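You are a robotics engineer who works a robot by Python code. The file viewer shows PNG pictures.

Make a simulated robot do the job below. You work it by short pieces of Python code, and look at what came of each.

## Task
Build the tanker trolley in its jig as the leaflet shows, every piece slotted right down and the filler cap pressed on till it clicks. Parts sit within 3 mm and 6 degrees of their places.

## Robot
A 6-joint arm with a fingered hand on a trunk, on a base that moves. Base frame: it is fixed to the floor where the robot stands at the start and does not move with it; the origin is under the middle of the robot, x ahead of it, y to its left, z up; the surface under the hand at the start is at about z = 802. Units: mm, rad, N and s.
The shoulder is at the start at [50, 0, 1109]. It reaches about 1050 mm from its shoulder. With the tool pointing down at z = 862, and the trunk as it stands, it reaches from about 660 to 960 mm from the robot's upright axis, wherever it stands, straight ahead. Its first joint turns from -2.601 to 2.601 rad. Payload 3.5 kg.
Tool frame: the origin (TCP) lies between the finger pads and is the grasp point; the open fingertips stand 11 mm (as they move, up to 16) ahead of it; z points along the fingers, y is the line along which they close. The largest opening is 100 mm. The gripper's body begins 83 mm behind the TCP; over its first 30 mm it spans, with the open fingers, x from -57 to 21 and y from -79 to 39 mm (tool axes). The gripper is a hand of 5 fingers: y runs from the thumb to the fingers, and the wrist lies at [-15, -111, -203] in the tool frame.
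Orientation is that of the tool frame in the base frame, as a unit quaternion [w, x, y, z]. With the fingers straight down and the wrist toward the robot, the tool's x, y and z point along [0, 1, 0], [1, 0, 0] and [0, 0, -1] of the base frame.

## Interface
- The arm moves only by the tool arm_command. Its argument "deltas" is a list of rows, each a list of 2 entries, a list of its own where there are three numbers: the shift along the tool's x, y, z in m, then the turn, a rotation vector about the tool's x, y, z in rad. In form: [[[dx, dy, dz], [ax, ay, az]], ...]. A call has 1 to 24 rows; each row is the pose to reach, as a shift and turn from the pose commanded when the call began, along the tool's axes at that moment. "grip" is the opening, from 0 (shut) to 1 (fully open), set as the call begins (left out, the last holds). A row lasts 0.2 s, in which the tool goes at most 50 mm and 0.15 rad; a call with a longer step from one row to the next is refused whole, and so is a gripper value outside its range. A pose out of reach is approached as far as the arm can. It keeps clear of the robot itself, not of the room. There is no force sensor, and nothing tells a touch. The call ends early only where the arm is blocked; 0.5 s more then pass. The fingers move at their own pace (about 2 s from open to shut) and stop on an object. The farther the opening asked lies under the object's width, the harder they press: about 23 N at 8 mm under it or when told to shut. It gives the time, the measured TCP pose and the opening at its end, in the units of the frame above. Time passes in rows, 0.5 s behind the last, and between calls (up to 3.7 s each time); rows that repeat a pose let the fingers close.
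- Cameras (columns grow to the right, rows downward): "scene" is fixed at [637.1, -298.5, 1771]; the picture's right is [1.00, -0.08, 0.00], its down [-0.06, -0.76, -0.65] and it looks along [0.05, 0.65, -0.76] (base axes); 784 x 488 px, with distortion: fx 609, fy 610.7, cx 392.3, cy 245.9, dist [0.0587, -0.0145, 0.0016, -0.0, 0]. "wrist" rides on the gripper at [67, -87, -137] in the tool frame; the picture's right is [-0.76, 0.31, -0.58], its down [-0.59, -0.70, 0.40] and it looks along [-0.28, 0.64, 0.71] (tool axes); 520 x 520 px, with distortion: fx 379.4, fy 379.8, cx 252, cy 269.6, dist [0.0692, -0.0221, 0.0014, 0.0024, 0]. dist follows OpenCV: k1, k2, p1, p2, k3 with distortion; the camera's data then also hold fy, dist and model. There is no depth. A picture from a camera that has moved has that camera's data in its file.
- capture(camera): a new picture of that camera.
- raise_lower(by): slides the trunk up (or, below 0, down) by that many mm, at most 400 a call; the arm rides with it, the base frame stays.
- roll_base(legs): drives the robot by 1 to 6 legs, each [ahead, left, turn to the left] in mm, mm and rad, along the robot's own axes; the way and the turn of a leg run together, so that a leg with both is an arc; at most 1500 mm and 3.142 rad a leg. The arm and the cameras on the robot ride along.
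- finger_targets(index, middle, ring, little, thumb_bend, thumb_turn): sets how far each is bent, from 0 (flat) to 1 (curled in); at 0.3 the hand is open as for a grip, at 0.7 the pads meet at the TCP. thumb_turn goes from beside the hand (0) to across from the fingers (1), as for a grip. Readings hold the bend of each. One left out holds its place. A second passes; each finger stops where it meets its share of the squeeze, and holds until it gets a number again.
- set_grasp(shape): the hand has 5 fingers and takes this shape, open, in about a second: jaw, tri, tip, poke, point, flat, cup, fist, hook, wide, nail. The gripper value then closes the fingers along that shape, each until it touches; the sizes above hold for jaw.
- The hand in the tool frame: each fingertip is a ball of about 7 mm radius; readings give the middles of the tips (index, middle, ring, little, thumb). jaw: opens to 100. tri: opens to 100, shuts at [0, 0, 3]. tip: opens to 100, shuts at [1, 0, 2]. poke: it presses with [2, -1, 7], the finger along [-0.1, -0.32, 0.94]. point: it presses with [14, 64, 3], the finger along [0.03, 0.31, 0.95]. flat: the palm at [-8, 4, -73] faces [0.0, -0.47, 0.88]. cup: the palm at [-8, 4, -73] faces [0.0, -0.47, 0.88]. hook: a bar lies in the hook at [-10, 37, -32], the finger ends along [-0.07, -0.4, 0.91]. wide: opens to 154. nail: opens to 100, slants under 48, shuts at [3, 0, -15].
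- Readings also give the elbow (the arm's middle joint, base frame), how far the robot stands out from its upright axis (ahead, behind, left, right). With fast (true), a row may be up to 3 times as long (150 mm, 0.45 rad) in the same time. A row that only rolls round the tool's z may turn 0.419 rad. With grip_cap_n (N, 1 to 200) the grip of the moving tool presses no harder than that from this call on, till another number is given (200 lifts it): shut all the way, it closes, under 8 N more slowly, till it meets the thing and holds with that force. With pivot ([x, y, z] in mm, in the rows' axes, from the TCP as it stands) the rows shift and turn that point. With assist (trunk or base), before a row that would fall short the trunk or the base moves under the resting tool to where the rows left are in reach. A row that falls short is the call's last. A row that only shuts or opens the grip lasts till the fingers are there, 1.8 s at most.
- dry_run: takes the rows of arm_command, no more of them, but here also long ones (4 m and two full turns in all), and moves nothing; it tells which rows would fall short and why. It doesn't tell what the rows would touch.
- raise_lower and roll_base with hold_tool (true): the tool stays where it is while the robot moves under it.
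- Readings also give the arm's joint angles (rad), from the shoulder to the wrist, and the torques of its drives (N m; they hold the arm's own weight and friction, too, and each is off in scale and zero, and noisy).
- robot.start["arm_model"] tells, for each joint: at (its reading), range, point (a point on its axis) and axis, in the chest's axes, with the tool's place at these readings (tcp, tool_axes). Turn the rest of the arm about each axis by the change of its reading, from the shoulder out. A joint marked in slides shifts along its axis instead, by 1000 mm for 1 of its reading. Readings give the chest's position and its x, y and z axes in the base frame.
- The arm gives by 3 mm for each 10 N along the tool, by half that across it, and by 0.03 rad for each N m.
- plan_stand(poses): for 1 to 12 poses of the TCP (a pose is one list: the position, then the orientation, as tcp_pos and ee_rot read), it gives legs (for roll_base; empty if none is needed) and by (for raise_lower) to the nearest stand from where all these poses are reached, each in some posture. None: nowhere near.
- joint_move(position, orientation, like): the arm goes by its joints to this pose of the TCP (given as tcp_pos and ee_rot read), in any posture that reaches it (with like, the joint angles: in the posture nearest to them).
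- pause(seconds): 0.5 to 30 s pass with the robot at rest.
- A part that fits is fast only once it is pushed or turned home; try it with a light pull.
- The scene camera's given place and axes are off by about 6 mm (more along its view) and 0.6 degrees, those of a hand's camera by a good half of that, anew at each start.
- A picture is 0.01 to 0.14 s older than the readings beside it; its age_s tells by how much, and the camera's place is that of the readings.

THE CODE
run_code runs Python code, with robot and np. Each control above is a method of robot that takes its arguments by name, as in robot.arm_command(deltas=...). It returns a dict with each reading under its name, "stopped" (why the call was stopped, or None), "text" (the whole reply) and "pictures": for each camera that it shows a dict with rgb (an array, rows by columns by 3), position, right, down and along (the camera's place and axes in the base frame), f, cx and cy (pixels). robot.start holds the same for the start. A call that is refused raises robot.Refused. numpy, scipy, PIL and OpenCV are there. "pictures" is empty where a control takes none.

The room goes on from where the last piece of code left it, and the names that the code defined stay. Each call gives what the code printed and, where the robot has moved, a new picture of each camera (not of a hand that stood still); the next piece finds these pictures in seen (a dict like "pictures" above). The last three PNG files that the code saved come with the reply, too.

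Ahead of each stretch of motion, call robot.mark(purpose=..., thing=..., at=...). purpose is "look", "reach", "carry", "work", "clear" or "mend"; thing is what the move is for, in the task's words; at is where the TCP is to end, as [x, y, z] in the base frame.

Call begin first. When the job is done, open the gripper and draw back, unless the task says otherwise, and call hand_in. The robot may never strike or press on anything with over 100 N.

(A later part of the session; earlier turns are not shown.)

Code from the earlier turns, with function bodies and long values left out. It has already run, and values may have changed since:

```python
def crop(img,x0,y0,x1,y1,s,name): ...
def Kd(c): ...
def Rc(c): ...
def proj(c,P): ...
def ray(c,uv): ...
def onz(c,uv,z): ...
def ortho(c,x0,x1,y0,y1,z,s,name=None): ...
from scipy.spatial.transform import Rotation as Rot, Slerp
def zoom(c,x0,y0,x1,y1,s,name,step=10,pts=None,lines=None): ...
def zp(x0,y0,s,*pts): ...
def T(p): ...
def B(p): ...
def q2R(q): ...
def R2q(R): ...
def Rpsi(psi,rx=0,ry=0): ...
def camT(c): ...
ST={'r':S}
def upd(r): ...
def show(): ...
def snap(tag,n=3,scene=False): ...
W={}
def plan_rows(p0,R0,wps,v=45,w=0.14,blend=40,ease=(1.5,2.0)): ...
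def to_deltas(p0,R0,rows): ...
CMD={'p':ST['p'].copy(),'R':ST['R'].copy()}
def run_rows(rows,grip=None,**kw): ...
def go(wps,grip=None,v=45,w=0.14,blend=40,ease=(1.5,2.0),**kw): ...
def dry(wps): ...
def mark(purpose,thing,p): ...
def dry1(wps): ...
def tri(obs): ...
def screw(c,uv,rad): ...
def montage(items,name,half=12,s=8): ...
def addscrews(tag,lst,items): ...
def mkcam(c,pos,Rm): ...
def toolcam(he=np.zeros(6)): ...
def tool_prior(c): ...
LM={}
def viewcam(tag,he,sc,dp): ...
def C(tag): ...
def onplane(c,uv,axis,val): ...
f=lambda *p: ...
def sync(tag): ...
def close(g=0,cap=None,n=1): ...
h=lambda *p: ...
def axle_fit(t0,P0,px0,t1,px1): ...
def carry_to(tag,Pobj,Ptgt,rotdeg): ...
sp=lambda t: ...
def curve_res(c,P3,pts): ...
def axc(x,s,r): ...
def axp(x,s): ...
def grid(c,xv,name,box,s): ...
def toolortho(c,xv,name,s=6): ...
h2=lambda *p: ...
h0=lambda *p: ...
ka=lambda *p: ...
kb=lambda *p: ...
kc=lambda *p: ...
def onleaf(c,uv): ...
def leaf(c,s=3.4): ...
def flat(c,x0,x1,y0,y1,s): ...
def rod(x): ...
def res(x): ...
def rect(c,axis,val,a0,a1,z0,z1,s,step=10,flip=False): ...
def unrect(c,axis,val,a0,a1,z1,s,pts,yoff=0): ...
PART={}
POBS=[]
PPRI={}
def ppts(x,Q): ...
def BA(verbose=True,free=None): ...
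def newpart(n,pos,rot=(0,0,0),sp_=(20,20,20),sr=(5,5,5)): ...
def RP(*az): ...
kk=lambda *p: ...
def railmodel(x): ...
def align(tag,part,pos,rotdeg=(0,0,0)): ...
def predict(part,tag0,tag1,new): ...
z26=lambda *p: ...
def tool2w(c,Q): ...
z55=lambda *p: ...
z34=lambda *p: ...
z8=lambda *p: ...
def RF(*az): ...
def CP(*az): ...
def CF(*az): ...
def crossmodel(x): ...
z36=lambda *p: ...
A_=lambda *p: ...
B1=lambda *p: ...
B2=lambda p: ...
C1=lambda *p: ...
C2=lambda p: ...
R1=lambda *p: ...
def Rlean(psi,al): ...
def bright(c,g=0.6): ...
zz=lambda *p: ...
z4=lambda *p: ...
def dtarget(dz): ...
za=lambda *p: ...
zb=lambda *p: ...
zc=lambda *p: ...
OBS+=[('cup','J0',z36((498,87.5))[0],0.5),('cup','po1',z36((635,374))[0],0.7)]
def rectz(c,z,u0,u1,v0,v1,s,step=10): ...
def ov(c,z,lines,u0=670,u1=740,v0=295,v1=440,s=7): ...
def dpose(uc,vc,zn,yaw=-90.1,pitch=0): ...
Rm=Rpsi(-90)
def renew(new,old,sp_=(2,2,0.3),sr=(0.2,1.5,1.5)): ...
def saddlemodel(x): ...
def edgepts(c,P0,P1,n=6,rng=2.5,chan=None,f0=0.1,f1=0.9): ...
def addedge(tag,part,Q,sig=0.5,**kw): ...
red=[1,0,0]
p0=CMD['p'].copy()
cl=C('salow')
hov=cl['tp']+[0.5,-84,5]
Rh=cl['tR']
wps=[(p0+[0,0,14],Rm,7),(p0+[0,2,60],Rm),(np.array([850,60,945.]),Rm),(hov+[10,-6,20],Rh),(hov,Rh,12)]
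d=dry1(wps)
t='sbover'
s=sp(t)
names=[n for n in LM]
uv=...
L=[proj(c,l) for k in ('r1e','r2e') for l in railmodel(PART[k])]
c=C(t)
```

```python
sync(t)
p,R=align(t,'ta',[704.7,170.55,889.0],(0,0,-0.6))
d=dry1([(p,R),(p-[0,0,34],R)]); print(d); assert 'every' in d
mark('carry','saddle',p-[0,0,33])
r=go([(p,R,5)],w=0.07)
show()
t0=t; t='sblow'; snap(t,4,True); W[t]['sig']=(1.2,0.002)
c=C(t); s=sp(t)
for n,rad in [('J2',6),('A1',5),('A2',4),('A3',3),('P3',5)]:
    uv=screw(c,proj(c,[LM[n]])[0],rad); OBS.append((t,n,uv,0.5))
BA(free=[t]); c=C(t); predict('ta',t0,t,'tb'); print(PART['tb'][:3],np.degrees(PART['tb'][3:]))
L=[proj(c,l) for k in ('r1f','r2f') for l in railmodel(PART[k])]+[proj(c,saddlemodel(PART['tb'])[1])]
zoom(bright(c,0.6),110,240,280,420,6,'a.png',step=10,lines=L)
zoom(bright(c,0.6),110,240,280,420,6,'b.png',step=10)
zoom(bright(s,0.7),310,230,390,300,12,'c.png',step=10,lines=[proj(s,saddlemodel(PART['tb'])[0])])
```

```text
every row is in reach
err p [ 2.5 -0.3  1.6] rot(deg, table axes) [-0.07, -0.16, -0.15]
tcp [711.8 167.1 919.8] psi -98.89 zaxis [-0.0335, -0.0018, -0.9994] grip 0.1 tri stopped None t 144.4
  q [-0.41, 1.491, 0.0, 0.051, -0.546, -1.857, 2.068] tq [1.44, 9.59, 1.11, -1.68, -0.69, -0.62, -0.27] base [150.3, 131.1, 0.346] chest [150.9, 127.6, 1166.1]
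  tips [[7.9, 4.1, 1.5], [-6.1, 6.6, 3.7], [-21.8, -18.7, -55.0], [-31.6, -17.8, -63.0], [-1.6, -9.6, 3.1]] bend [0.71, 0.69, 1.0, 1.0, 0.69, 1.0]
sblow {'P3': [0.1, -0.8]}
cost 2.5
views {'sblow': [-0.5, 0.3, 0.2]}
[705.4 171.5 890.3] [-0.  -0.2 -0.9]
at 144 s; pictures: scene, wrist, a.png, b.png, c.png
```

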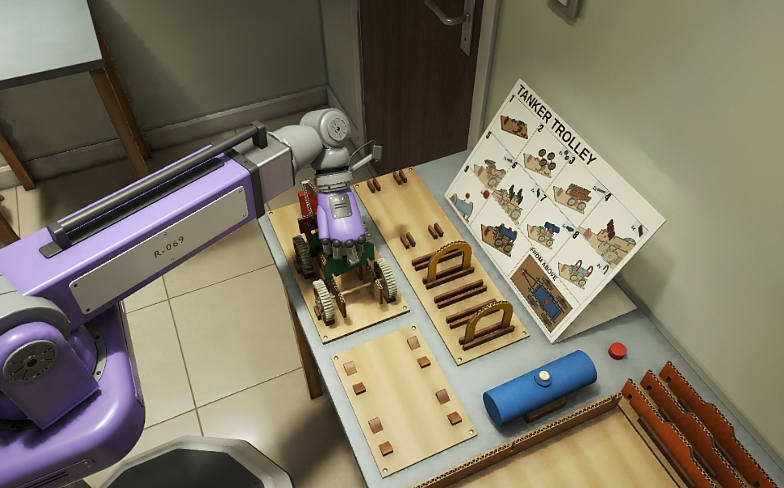

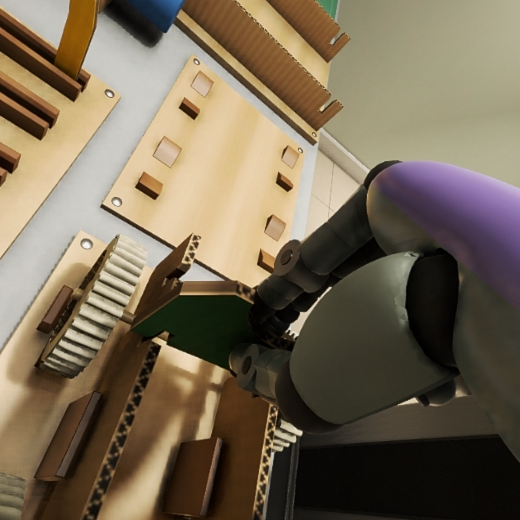

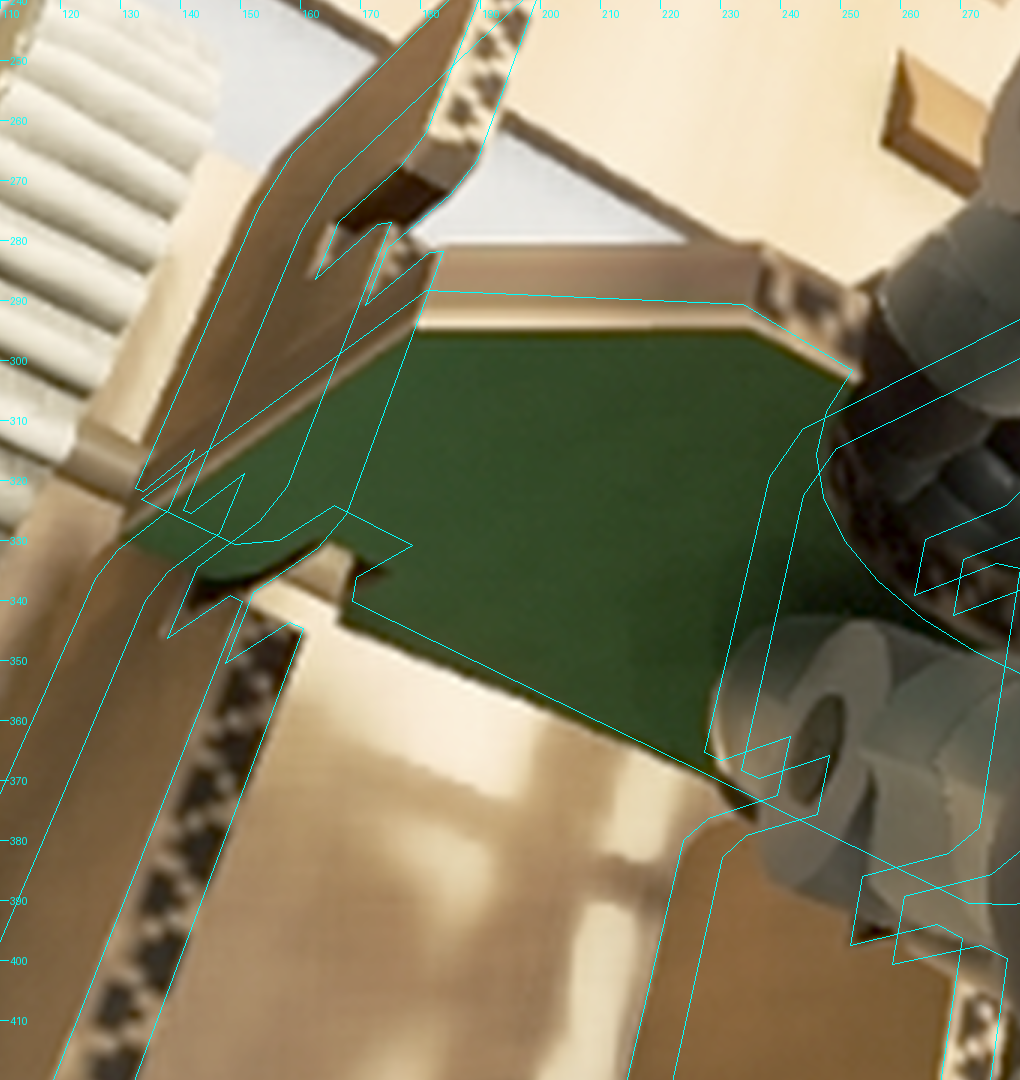

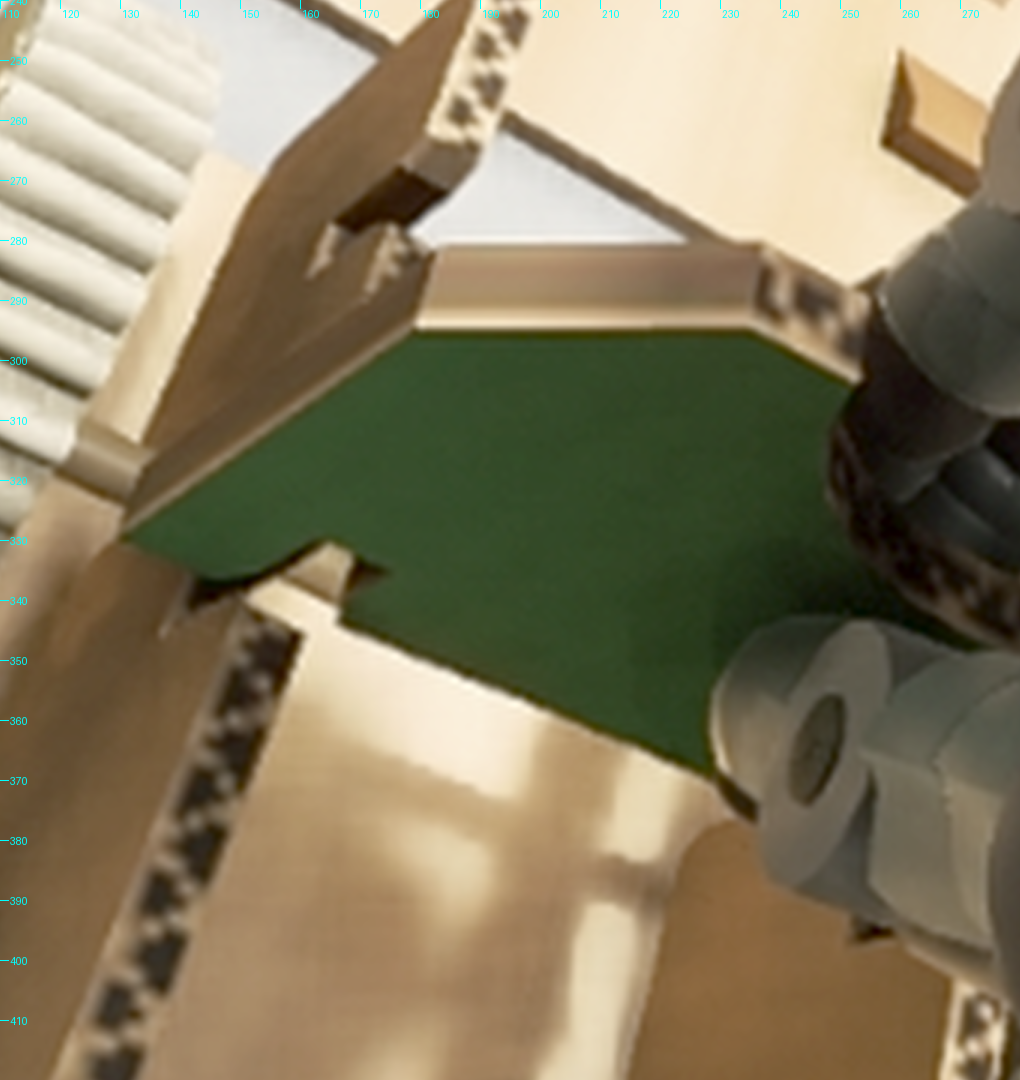

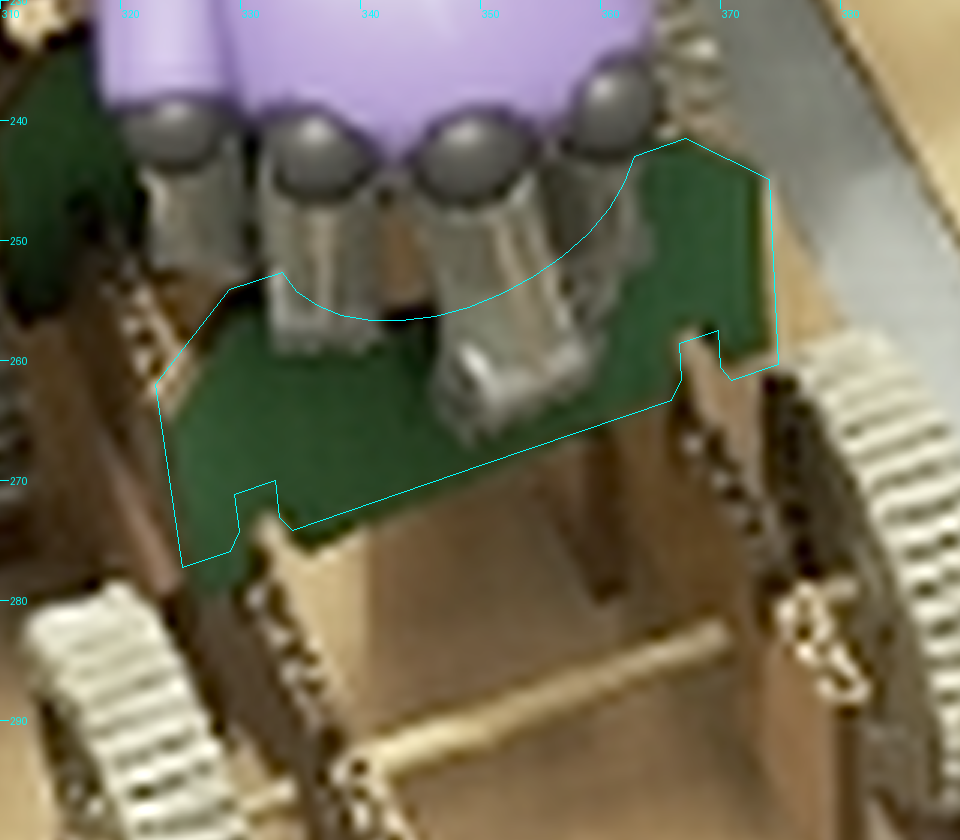

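```python
PPRI['tb']=(PART['tb'].copy(),np.r_[3,3,2,np.radians([4,4,8])])
POBS.append((t,'tb',np.vstack([CF((48.7,0),(48.7,43.9),(35.8,59.2),(27.6,59.2),(39.25,13),(32.75,13),(41,0),(31,0)),CP((48.7,43.9),(35.8,59.2),(27.6,59.2))]),
  np.array([(130,329.6),(179.3,294.5),(234.3,294.5),(253,304),(163,330),(175.3,335.2),(145.3,336.6),(166.3,344),(183,280.7),(237,280.3),(255.5,289)]),0.7))
POBS.append((t,'tb',CF((-30,0),(30,0)),np.array([(185,351.7),(200,358.2),(220,366.7)]),0.5,'line'))
BA(free=['tb'],verbose=False)
addedge('S:'+t,'tb',CP((-29,0),(28,0)),chan=red,sig=0.4,n=6,rng=1.4)
addedge('S:'+t,'tb',CP((48.7,5),(48.7,38)),chan=red,n=3,sig=0.5,rng=1.2)
POBS.append((t,'r1f',np.vstack([RF((-83,52),(-37,52)),RP((-83,52),(-37,52))]),np.array([(180.7,262),(149.5,340),(190,266.5),(160.3,345.3)]),0.8))
BA(free=[t,'tb','r1f','r2f']); c=C(t)
for k in ('r2f','r1f'): print(k,ppts(PART[k],[[0,-42,52],[0,-42,35],[0,42,52]]))
print(ppts(PART['tb'],[[-36,0,0],[36,0,0]]),c['tp'])
x=PART['tb']; Rr=Rot.from_rotvec(x[3:]).as_matrix()
tips=np.array(ST['r']['fingertips']); print('tips in saddle frame',np.round((c['tp']+tips@c['tR'].T-x[:3])@Rr,1))
c1=C('salow'); x=PART['sb']; print(np.round((c1['tp']+np.array(W['salow']['r']['fingertips'])@c1['tR'].T-x[:3])@Rot.from_rotvec(x[3:]).as_matrix(),1))
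```

```text
S:sblow [[-29.0, -3.0, 0.0], [28.0, -3.0, 0.0]] [ 1.3  1.3  1.3 -1.4 -1.4  1.3]
S:sblow [[49.0, -3.0, 5.0], [49.0, -3.0, 38.0]] [-0.4 -0.6 -0.6]
S:sblow tb [0.4, 0.5, 0.5, -2.1, -2.1, 0.6]
S:sblow tb [-0.2, -0.4, -0.4]
sblow {'P3': [0.1, -0.9]}
sblow tb [-0.7, 0.4, 0.4, -0.6, 0.2, -0.8, 0.2, -0.7, -0.1, -0.7, 1.2, -0.3, 0.3, -0.1, -0.5, 0.4, 0.1, 1.0, -0.3, 0.7, -0.6, 1.8]
sblow tb [0.4, -0.1, -0.5]
sblow r1f [0.2, -0.1, 0.5, 0.3, -0.7, 0.2, -0.1, -0.5]
sbover r1f [0.7, -0.6, 0.3, 0.2, 1.8, 0.7, 0.1, -0.2, -0.7, 0.6, -0.2, 0.3]
sbover r2f [0.8, -0.1, 0.2, -0.5, 0.4, 0.3, -1.0, 0.4]
sbover r1f [-0.8, -1.1, -1.1, 1.9]
sbover r2f [-1.0, 0.6, 0.0, -0.1]
cost 44.7
views {'sblow': [-0.8, 0.1, -0.1]}
tb [706.2 171.6 889.9] [1.49, -1.21, 3.48] sd [0.3 0.3 0.5] [0.3, 0.27, 0.38]
r1f [739.4 212.4 833.8] [0.21, 1.48, -0.6] sd [1.1 0.3 0.3] [0.17, 1.23, 0.18]
r2f [669.3 212.7 834.1] [-0.34, -0.33, 0.12] sd [0.9 0.3 0.3] [0.2, 1.02, 0.46]
r2f [[669.1 171.  886.4]
 [669.2 170.9 869.4]
 [668.9 255.  885.9]]
r1f [[740.3 170.2 885.7]
 [739.9 170.3 868.7]
 [741.2 254.2 886. ]]
[[670.3 169.4 889.1]
 [742.1 173.7 890.6]] [709.6 168.2 919.2]
tips in saddle frame [[ 10.6  -8.6  27.7]
 [ -3.7  -8.   26.2]
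 [-10.4  21.5  84.7]
 [-19.7  23.   93.1]
 [  4.2   6.8  26. ]]
[[ 10.5  -8.   27.6]
 [ -5.5  -8.4  24.8]
 [-21.2  18.5  84.1]
 [-30.7  14.8  91.8]
 [  2.1   7.8  25.9]]
at 144 s; pictures: none, as the robot has not moved
```

```python
for i,o in enumerate(POBS):
    if o[0]=='S:'+t and len(o[3])==6: POBS[i]=(o[0],o[1],o[2],o[3][[0,1,2,5]],*o[4:])
BA(free=[t,'tb'],verbose=False); print(PART['tb'][:3],np.degrees(PART['tb'][3:]))
sync(t)
p,R=align(t,'tb',[704.7,170.55,888.5],(0,0,-1.0))
d=dry1([(p,R),(p-[0,0,34],R)]); print(d); assert 'every' in d
mark('carry','saddle',p-[0,0,32.5])
r=run_rows([(p+[0,0,0.5],R),(p,R),(p-[0,0,3],R),(p-[0,0,8],R),(p-[0,0,12],R)])
show()
t0=t; t='sbmid'; snap(t,4,True); W[t]['sig']=(1.2,0.002)
c=C(t); s=sp(t)
for n,rad in [('J2',6),('A1',5),('A2',4),('A3',3),('P3',5)]:
    uv=screw(c,proj(c,[LM[n]])[0],rad); OBS.append((t,n,uv,0.5))
BA(free=[t]); c=C(t); predict('tb',t0,t,'tc'); print(PART['tc'][:3],np.degrees(PART['tc'][3:]))
L=[proj(c,l) for k in ('r1f','r2f') for l in railmodel(PART[k])]+[proj(c,saddlemodel(PART['tc'])[1])]
zoom(bright(c,0.6),110,240,280,420,6,'a.png',step=10,lines=L)
zoom(bright(c,0.6),110,240,280,420,6,'b.png',step=10)
zoom(bright(s,0.7),310,230,390,300,12,'c.png',step=10,lines=[proj(s,saddlemodel(PART['tc'])[0])])
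```

```text
[706.  171.2 889.1] [ 1.6 -1.3  3.4]
every row is in reach
err p [1.1 0.1 9. ] rot(deg, table axes) [-0.15, -0.22, 0.16]
tcp [709.9 168.  915.4] psi -103.21 zaxis [-0.0522, -0.0283, -0.9982] grip 2.6 tri stopped None t 145.8
  q [-0.408, 1.475, 0.0, 0.065, -0.539, -1.908, 2.128] tq [1.07, 3.01, 0.97, -0.56, 0.81, 0.66, -0.35] base [150.3, 131.1, 0.346] chest [149.8, 127.8, 1167.1]
  tips [[6.8, 6.1, 2.5], [-10.8, 4.8, 4.3], [-21.8, -18.7, -55.0], [-31.6, -17.8, -63.0], [0.4, -9.8, 1.8]] bend [0.7, 0.71, 1.0, 1.0, 0.68, 1.0]
cost 3.3
views {'sbmid': [-0.6, 0.4, -0.9]}
[704.5 171.2 884. ] [-0.  -0.2 -1. ]
at 146 s; pictures: scene, wrist, a.png, b.png, c.png
```

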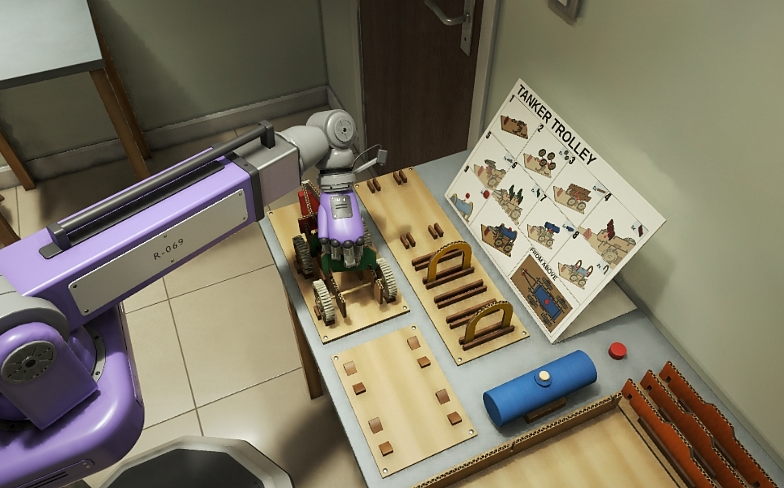

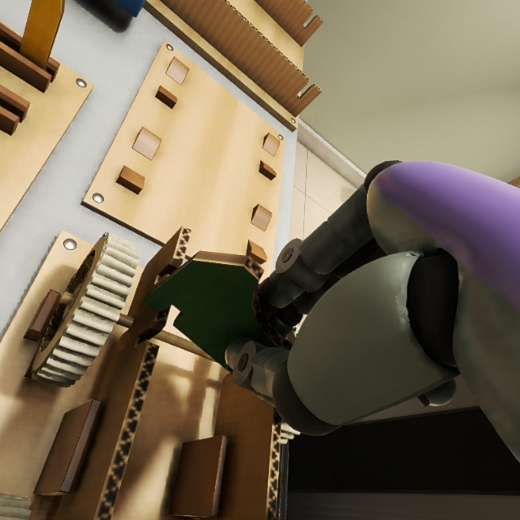

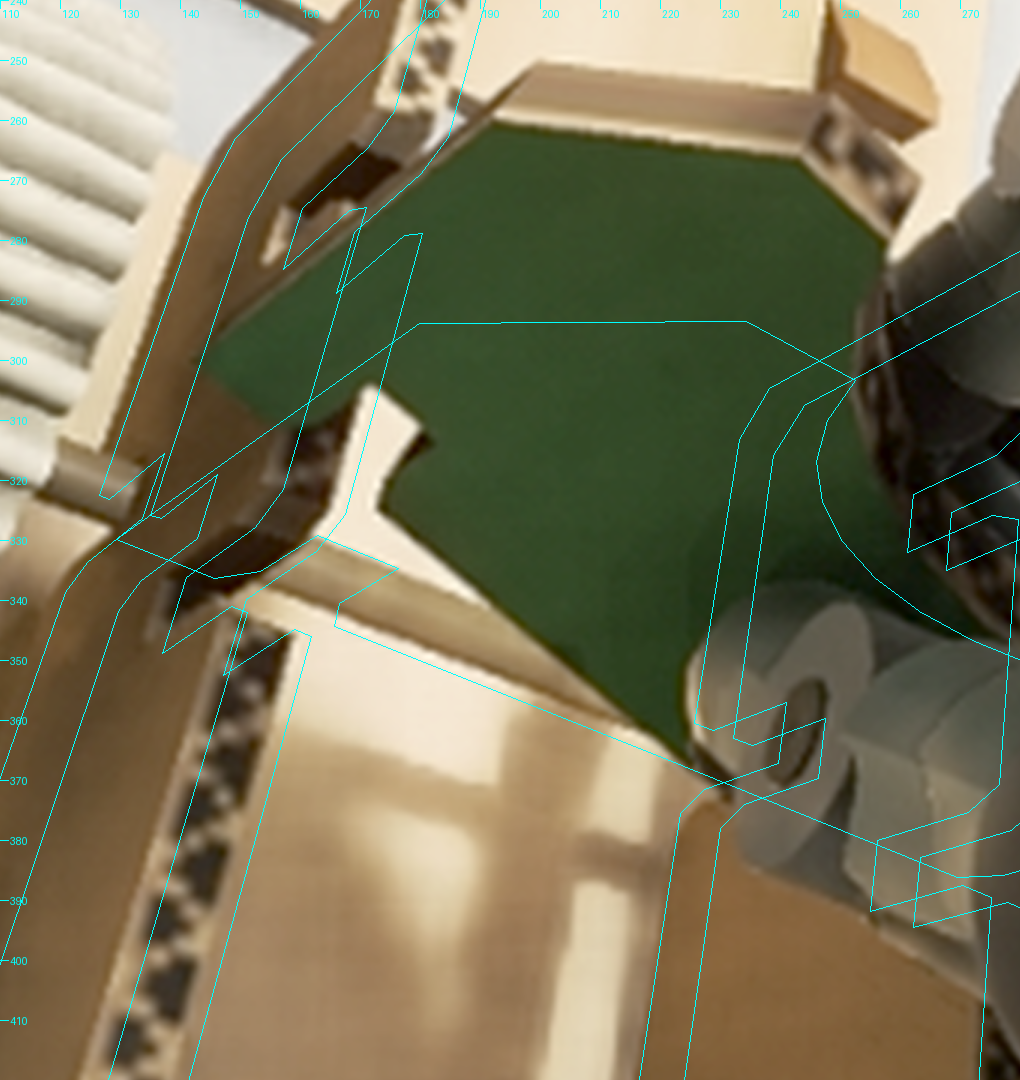

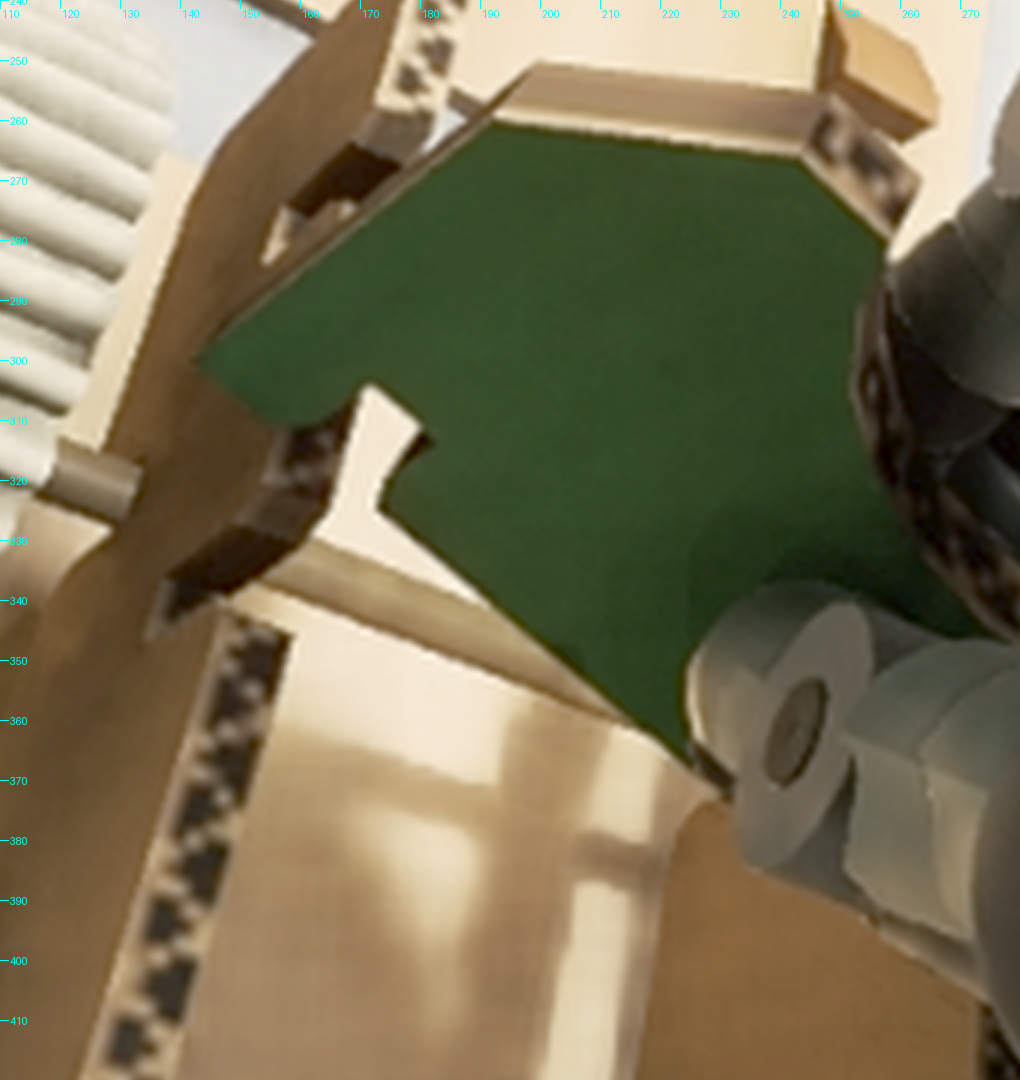

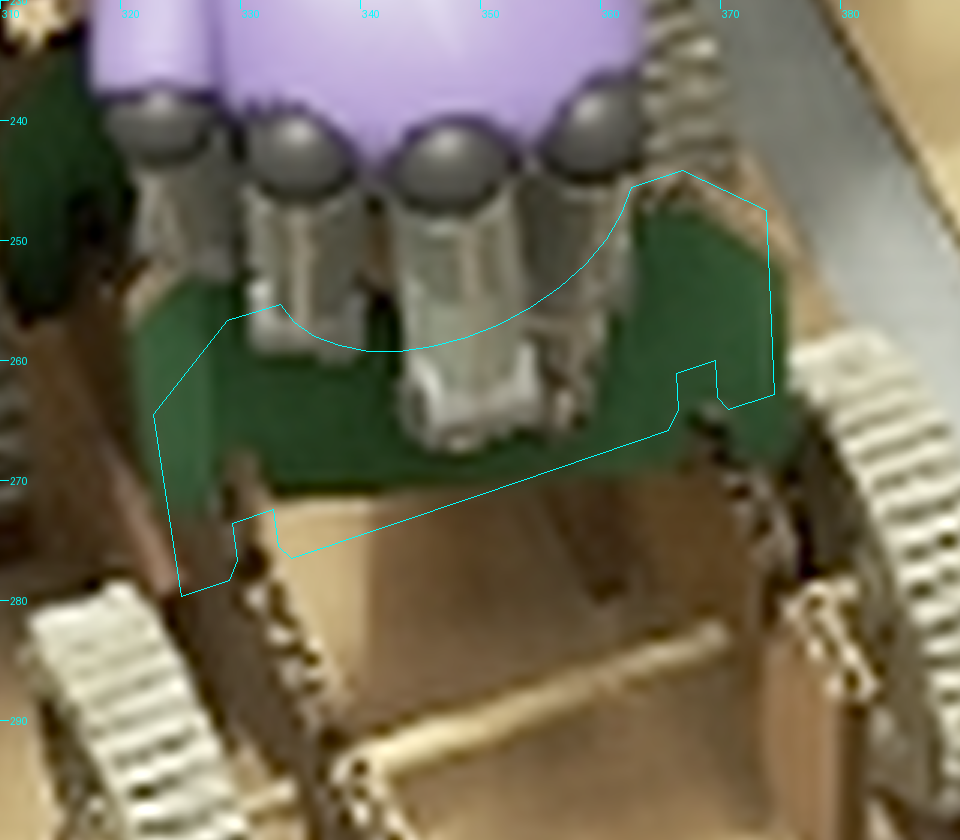

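```python
newpart('tc',[704.5,171,886],(0,0,-15),sp_=(3,3,2),sr=(5,5,8))
POBS.append((t,'tc',np.vstack([CF((48.7,0),(48.7,43.9),(35.8,59.2),(27.6,59.2),(39.25,13),(32.75,13),(41,0),(31,0)),CP((48.7,43.9),(35.8,59.2),(27.6,59.2))]),
  np.array([(142,299.8),(192.3,260),(243.3,266),(258.3,280.5),(171,303.7),(182.5,313),(155.5,310.7),(172.7,324.8),(199.5,250.2),(250,255.3),(263.5,270)]),0.7))
POBS.append((t,'tc',CF((-30,0),(30,0)),np.array([(185,335.2),(200,347.5),(220,363.8)]),0.5,'line'))
BA(free=['tc'],verbose=False)
addedge('S:'+t,'tc',CP((-29,0),(28,0)),chan=red,sig=0.4,n=6,rng=1.4)
BA(free=[t,'tc']); c=C(t)
print(ppts(PART['tc'],[[-36,0,0],[36,0,0]]),c['tp'])
def inhand(tag,part):
    cc=C(tag); x=PART[part]; Rr=cc['tR'].T@Rot.from_rotvec(x[3:]).as_matrix()
    return np.round((x[:3]-cc['tp'])@cc['tR'],1),np.round(Rot.from_matrix(Rpsi(-90)@Rr).as_rotvec()*57.3,1)
for a,b in [('saover','sa'),('sbover','ta'),('sblow','tb'),('sbmid','tc')]: print(a,inhand(a,b))
```

```text
S:sbmid [[-29.0, -3.0, 0.0], [28.0, -3.0, 0.0]] [ 0.3  0.5  0.4  0.5  0.1 -0.2]
S:sbmid tc [-0.0, 0.2, 0.1, 0.2, -0.1, -0.4]
sbmid tc [-0.4, 0.3, 0.7, -0.9, -0.3, -0.7, 1.0, -0.2, 1.0, -0.2, 0.9, -0.1, -0.5, 0.2, -0.8, -0.3, -0.5, 0.4, -2.0, 0.8, 0.3, 0.9]
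sbmid tc [-0.0, -0.1, -0.1]
cost 15.1
views {'sbmid': [-0.6, 0.3, -1.1]}
tc [705.8 171.3 886.3] [0.54, -0.58, -17.62] sd [0.4 0.3 0.4] [0.37, 0.28, 0.42]
[[671.5 182.2 886. ]
 [740.1 160.4 886.7]] [708.4 168.4 913.7]
saover (array([-3.1, -1.8, 29.1]), array([ 0.6,  0.4, -2.9]))
sbover (array([-4. , -2.6, 29.4]), array([ 0.2, -2.1,  8.1]))
sblow (array([-3.1, -2.8, 30. ]), array([ 1.9, -3. , 12.4]))
sbmid (array([-1.9, -3.2, 27.4]), array([ 2.9, -3. , -4.2]))
at 146 s; pictures: none, as the robot has not moved
```

```python
p,R=align(t,'tc',[705.3,170.3,891.5],(0,0,-0.6))
p0=CMD['p'].copy(); R0=CMD['R'].copy(); print(p0,p)
up=np.r_[p0[:2],p[2]]
mark('mend','saddle',p)
r=go([(up,R0,7),(p,R,5)],w=0.09,blend=1)
show()
t0=t; t='sbfix'; snap(t,4,True); W[t]['sig']=(1.2,0.002)
c=C(t); s=sp(t)
for n,rad in [('J2',6),('A1',5),('A2',4),('A3',3),('P3',5)]:
    uv=screw(c,proj(c,[LM[n]])[0],rad); OBS.append((t,n,uv,0.5))
BA(free=[t]); c=C(t); predict('tc',t0,t,'td'); print(PART['td'][:3],np.degrees(PART['td'][3:]))
L=[proj(c,l) for k in ('r1f','r2f') for l in railmodel(PART[k])]+[proj(c,saddlemodel(PART['td'])[1])]
zoom(bright(c,0.6),110,220,290,440,5,'a.png',step=10,lines=L)
zoom(bright(c,0.6),110,240,280,420,6,'b.png',step=10)
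zoom(bright(s,0.7),310,230,390,300,12,'c.png',step=10,lines=[proj(s,saddlemodel(PART['td'])[0])])
```

```text
[708.7 167.9 906.4] [708.8 168.6 918.9]
err p [1.5 0.6 0.9] rot(deg, table axes) [0.02, 0.18, 0.08]
tcp [710.3 169.2 919.8] psi -86.27 zaxis [-0.0537, -0.051, -0.9973] grip 2.4 tri stopped None t 147.8
  q [-0.442, 1.478, 0.0, 0.035, -0.63, -1.775, 1.892] tq [0.83, 8.66, 1.28, -1.99, -0.8, -0.4, -0.19] base [150.3, 131.1, 0.346] chest [150.8, 127.5, 1166.6]
  tips [[6.8, 6.1, 2.5], [-5.8, 4.5, 3.2], [-21.8, -18.7, -55.0], [-31.6, -17.8, -63.0], [0.4, -9.4, 1.9]] bend [0.7, 0.71, 1.0, 1.0, 0.68, 1.0]
sbfix {'A2': [-1.2, 1.0]}
cost 9.6
views {'sbfix': [-1.1, -1.4, -1.4]}
[705.1 169.2 890.8] [ 0.3  0.1 -0.5]
at 148 s; pictures: scene, wrist, a.png, b.png, c.png
```

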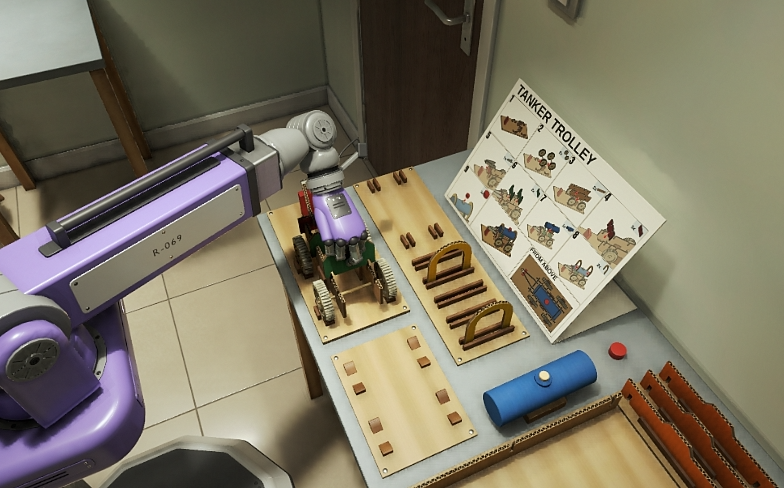

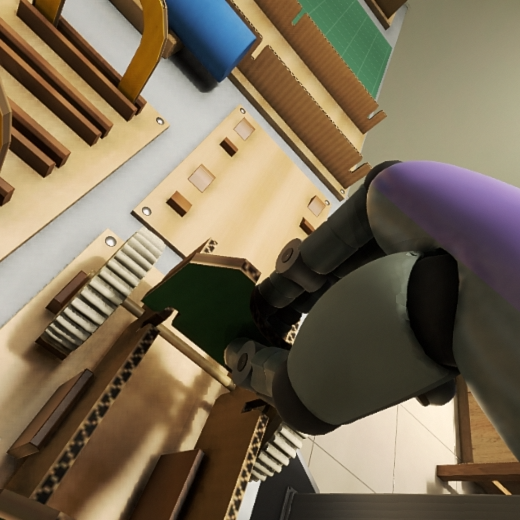

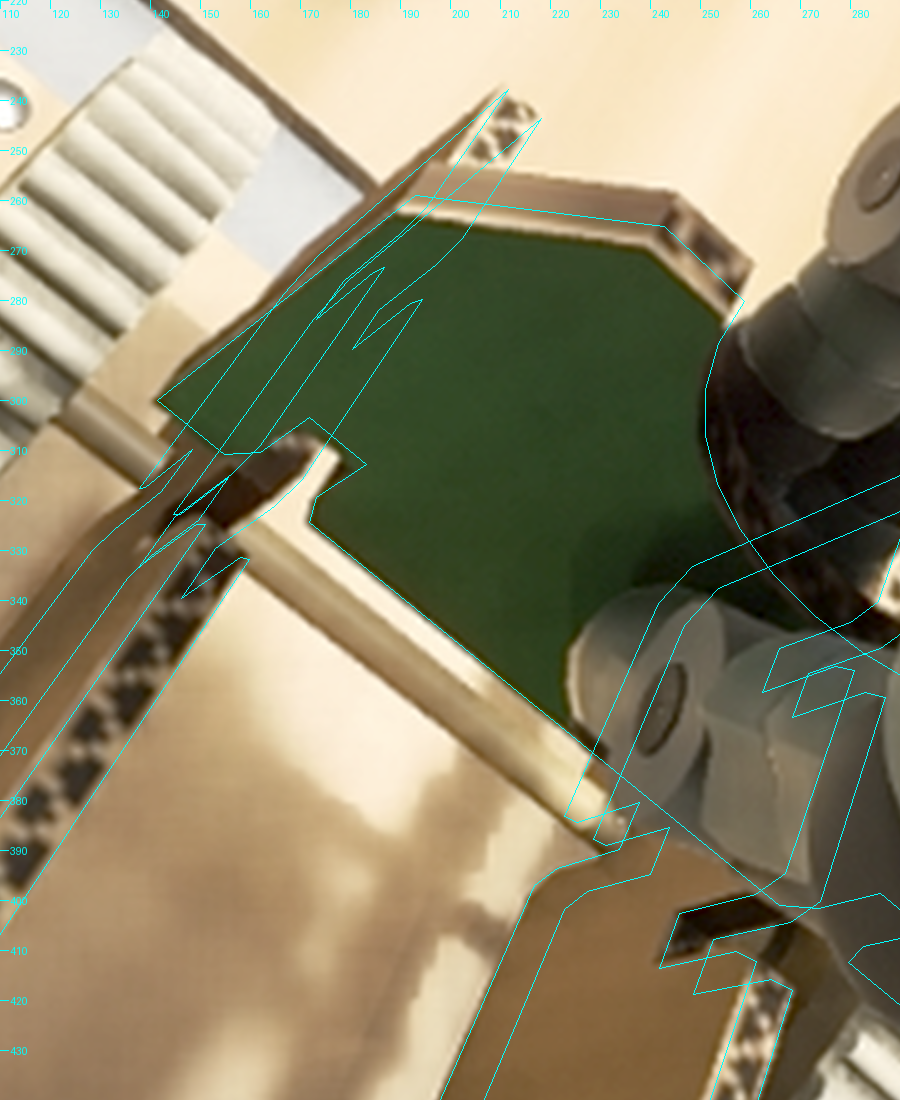

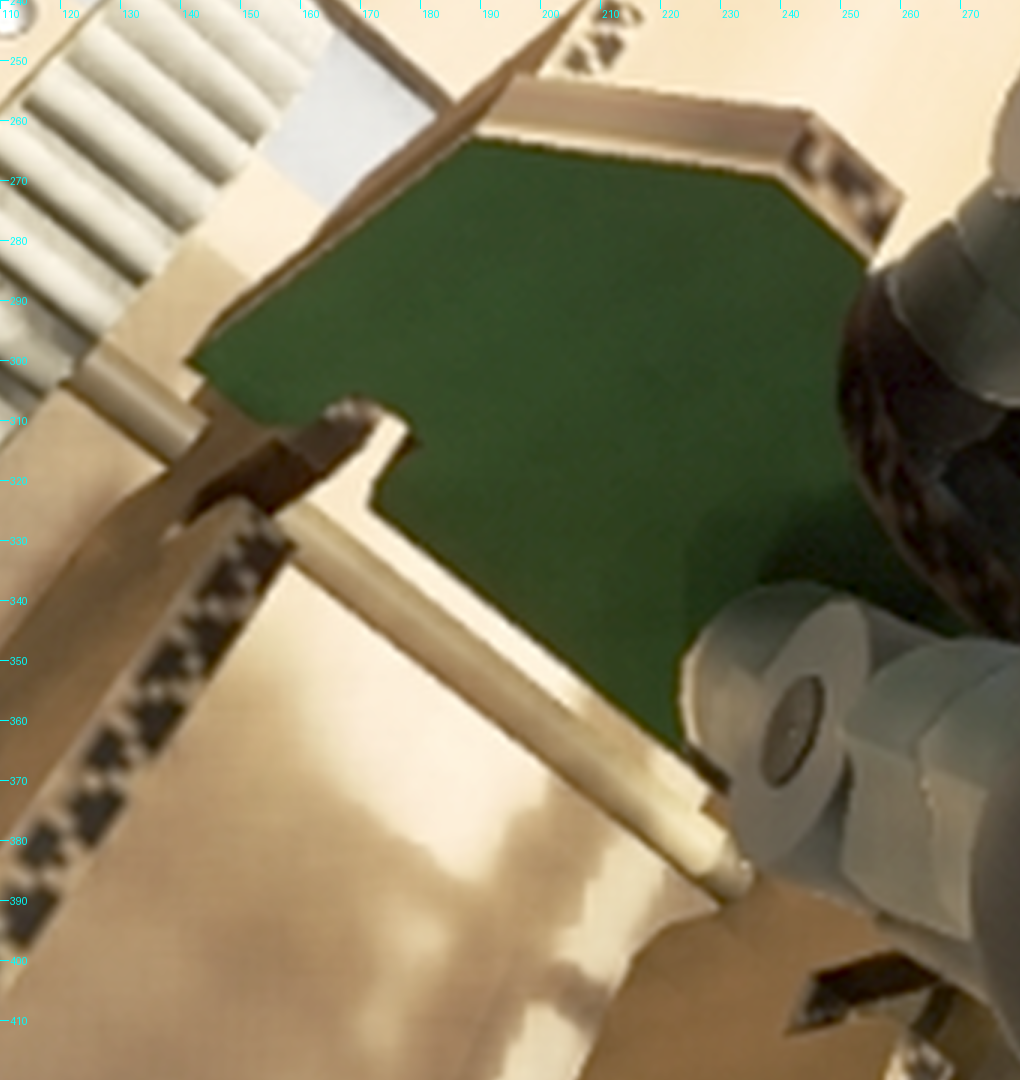

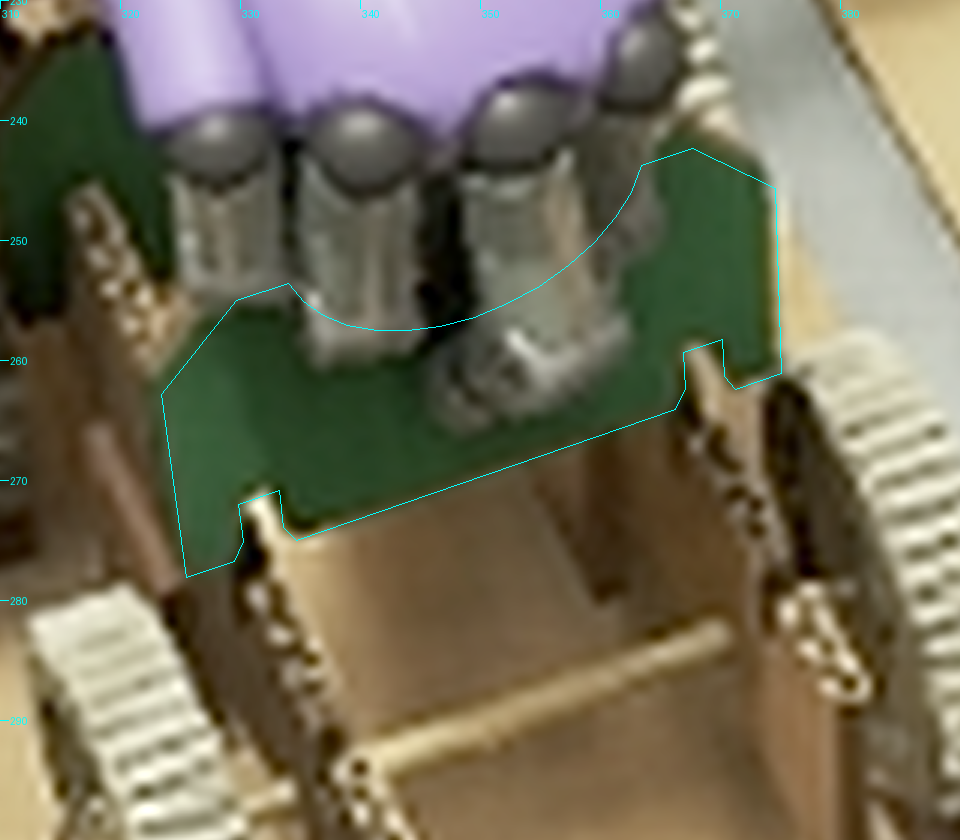

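```python
PPRI['td']=(PART['td'].copy(),np.r_[3,3,2,np.radians([4,4,4])])
POBS.append((t,'td',np.vstack([CF((48.7,0),(48.7,43.9),(35.8,59.2),(27.6,59.2),(39.25,13),(32.75,13),(41,0),(31,0)),CP((48.7,43.9),(35.8,59.2),(27.6,59.2))]),
  np.array([(140.7,300.3),(188.5,262.5),(239.3,269.5),(255,284.3),(169.5,305.3),(180.7,313.7),(154.3,310.5),(171.3,324.5),(196,252.2),(245.5,258.3),(260.7,272.8)]),0.7))
POBS.append((t,'td',CF((-30,0),(30,0)),np.array([(185,335.2),(200,347),(220,362.7)]),0.5,'line'))
BA(free=['td'],verbose=False)
addedge('S:'+t,'td',CP((-29,0),(28,0)),chan=red,sig=0.4,n=6,rng=1.0)
addedge('S:'+t,'td',CP((48.7,5),(48.7,38)),chan=red,n=3,sig=0.5,rng=1.2)
renew('r1g','r1f'); renew('r2g','r2f')
POBS.append((t,'r1g',np.vstack([RF((-105,52),(-37,52)),RP((-105,52),(-37,52))]),np.array([(210.5,237.5),(149.7,323.5),(217.3,242.5),(159.7,330.8)]),0.8))
POBS.append((t,'r2g',np.vstack([RF((-38.75,35),(-45.25,35),(-37,52)),RP((-37,52))]),np.array([(240.8,412.3),(245.8,402),(260.3,411.5),(268.7,417.3)]),0.8))
addedge(t,'r1g',RP((-30,52),(10,52)),sig=0.7,n=4,rng=2)
BA(free=[t,'td','r1g','r2g']); c=C(t)
for k in ('r2g','r1g'): print(k,ppts(PART[k],[[0,-42,52],[0,-42,35],[0,42,52]]))
print(ppts(PART['td'],[[-36,0,0],[36,0,0]]),c['tp'],inhand(t,'td'))
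```

```text
S:sbfix [[-29.0, -3.0, 0.0], [28.0, -3.0, 0.0]] [0.  0.2 0.1 0.  0.1 0.7]
S:sbfix [[49.0, -3.0, 5.0], [49.0, -3.0, 38.0]] [-0.4 -0.4 -0.3]
sbfix [[-3.0, -30.0, 52.0], [-3.0, 10.0, 52.0]] [0.5 0.8 0.7 1.5]
S:sbfix td [-0.1, 0.1, -0.0, -0.1, -0.0, 0.6]
S:sbfix td [-0.3, -0.3, -0.2]
sbfix {'A2': [-1.2, 1.1]}
sbfix td [-0.4, 0.1, 0.6, -0.6, -0.3, -0.7, 0.8, -0.5, 0.8, -1.0, 1.2, -0.1, -0.3, 0.5, -0.1, -0.1, -0.6, 0.6, -1.1, 0.8, -0.0, 1.0]
sbfix td [0.0, 0.0, 0.1]
sbfix r1g [0.3, -0.6, 0.6, 0.5, 0.2, 0.3, -0.4, 0.0]
sbfix r2g [0.6, 0.5, -0.3, -0.2, 0.5, -0.1, -0.7, -0.1]
sbfix r1g [-0.6, -0.2, -0.3, 0.6]
cost 23.1
views {'sbfix': [-1.3, -1.3, -1.4]}
td [705.3 169.1 891.2] [-2.05, 0.43, 0.31] sd [0.3 0.3 0.4] [0.38, 0.25, 0.4]
r1g [739.3 212.4 833.8] [0.27, 1.73, -0.38] sd [1.1 0.5 0.3] [0.18, 1.24, 0.23]
r2g [669.7 212.5 834.2] [-0.35, -0.46, 0.14] sd [1.2 0.5 0.3] [0.2, 1.06, 1.26]
r2g [[669.4 170.8 886.4]
 [669.5 170.7 869.4]
 [669.2 254.8 885.9]]
r1g [[740.6 170.1 885.6]
 [740.1 170.2 868.6]
 [741.2 254.1 886. ]]
[[669.3 168.9 891.5]
 [741.3 169.3 890.9]] [708.5 167.5 918.1] (array([-1.5, -3. , 26.9]), array([ 0.6, -2.6, -3.4]))
at 148 s; pictures: none, as the robot has not moved
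```

```python
sync(t)
p,R=align(t,'td',[704.9,170.45,889.0],(0,0.1,-0.55))
mark('carry','saddle',p-[0,0,33])
r=run_rows([(p+[0,0,0.5],R),(p-[0,0,1.5],R),(p-[0,0,5],R),(p-[0,0,8.5],R)])
show()
t0=t; t='sbmid2'; snap(t,4,True); W[t]['sig']=(1.2,0.002)
c=C(t); s=sp(t)
for n,rad in [('J2',6),('A1',5),('A2',4),('A3',3),('P3',5)]:
    uv=screw(c,proj(c,[LM[n]])[0],rad); OBS.append((t,n,uv,0.5))
BA(free=[t]); c=C(t); predict('td',t0,t,'te'); print(PART['te'][:3],np.degrees(PART['te'][3:]))
L=[proj(c,l) for k in ('r1g','r2g') for l in railmodel(PART[k])]+[proj(c,saddlemodel(PART['te'])[1])]
zoom(bright(c,0.6),110,220,290,440,5,'a.png',step=10,lines=L)
zoom(bright(s,0.7),310,230,390,300,12,'c.png',step=10,lines=[proj(s,saddlemodel(PART['te'])[0])])
```

```text
err p [1.7 0.8 1.7] rot(deg, table axes) [-0.26, -0.0, -0.16]
tcp [709.6 168.6 909.1] psi -87.30 zaxis [-0.0467, -0.0152, -0.9988] grip 2.5 tri stopped None t 149.0
  q [-0.431, 1.464, 0.0, 0.033, -0.597, -1.749, 1.916] tq [1.2, 9.0, 1.2, -2.29, -0.78, -0.46, -0.22] base [150.3, 131.1, 0.346] chest [150.8, 127.6, 1166.6]
  tips [[6.0, 7.7, 1.8], [-8.6, 4.8, 2.5], [-21.8, -18.7, -55.0], [-31.6, -17.8, -63.0], [0.2, -8.9, 2.1]] bend [0.7, 0.71, 1.0, 1.0, 0.68, 1.0]
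sbmid2 {'A2': [-0.9, 0.8], 'P3': [0.3, -1.0]}
cost 7.2
views {'sbmid2': [-0.6, -1.2, -0.7]}
[704.8 171.1 881.1] [-0.1  0.1 -0.8]
at 149 s; pictures: scene, wrist, a.png, c.png
```

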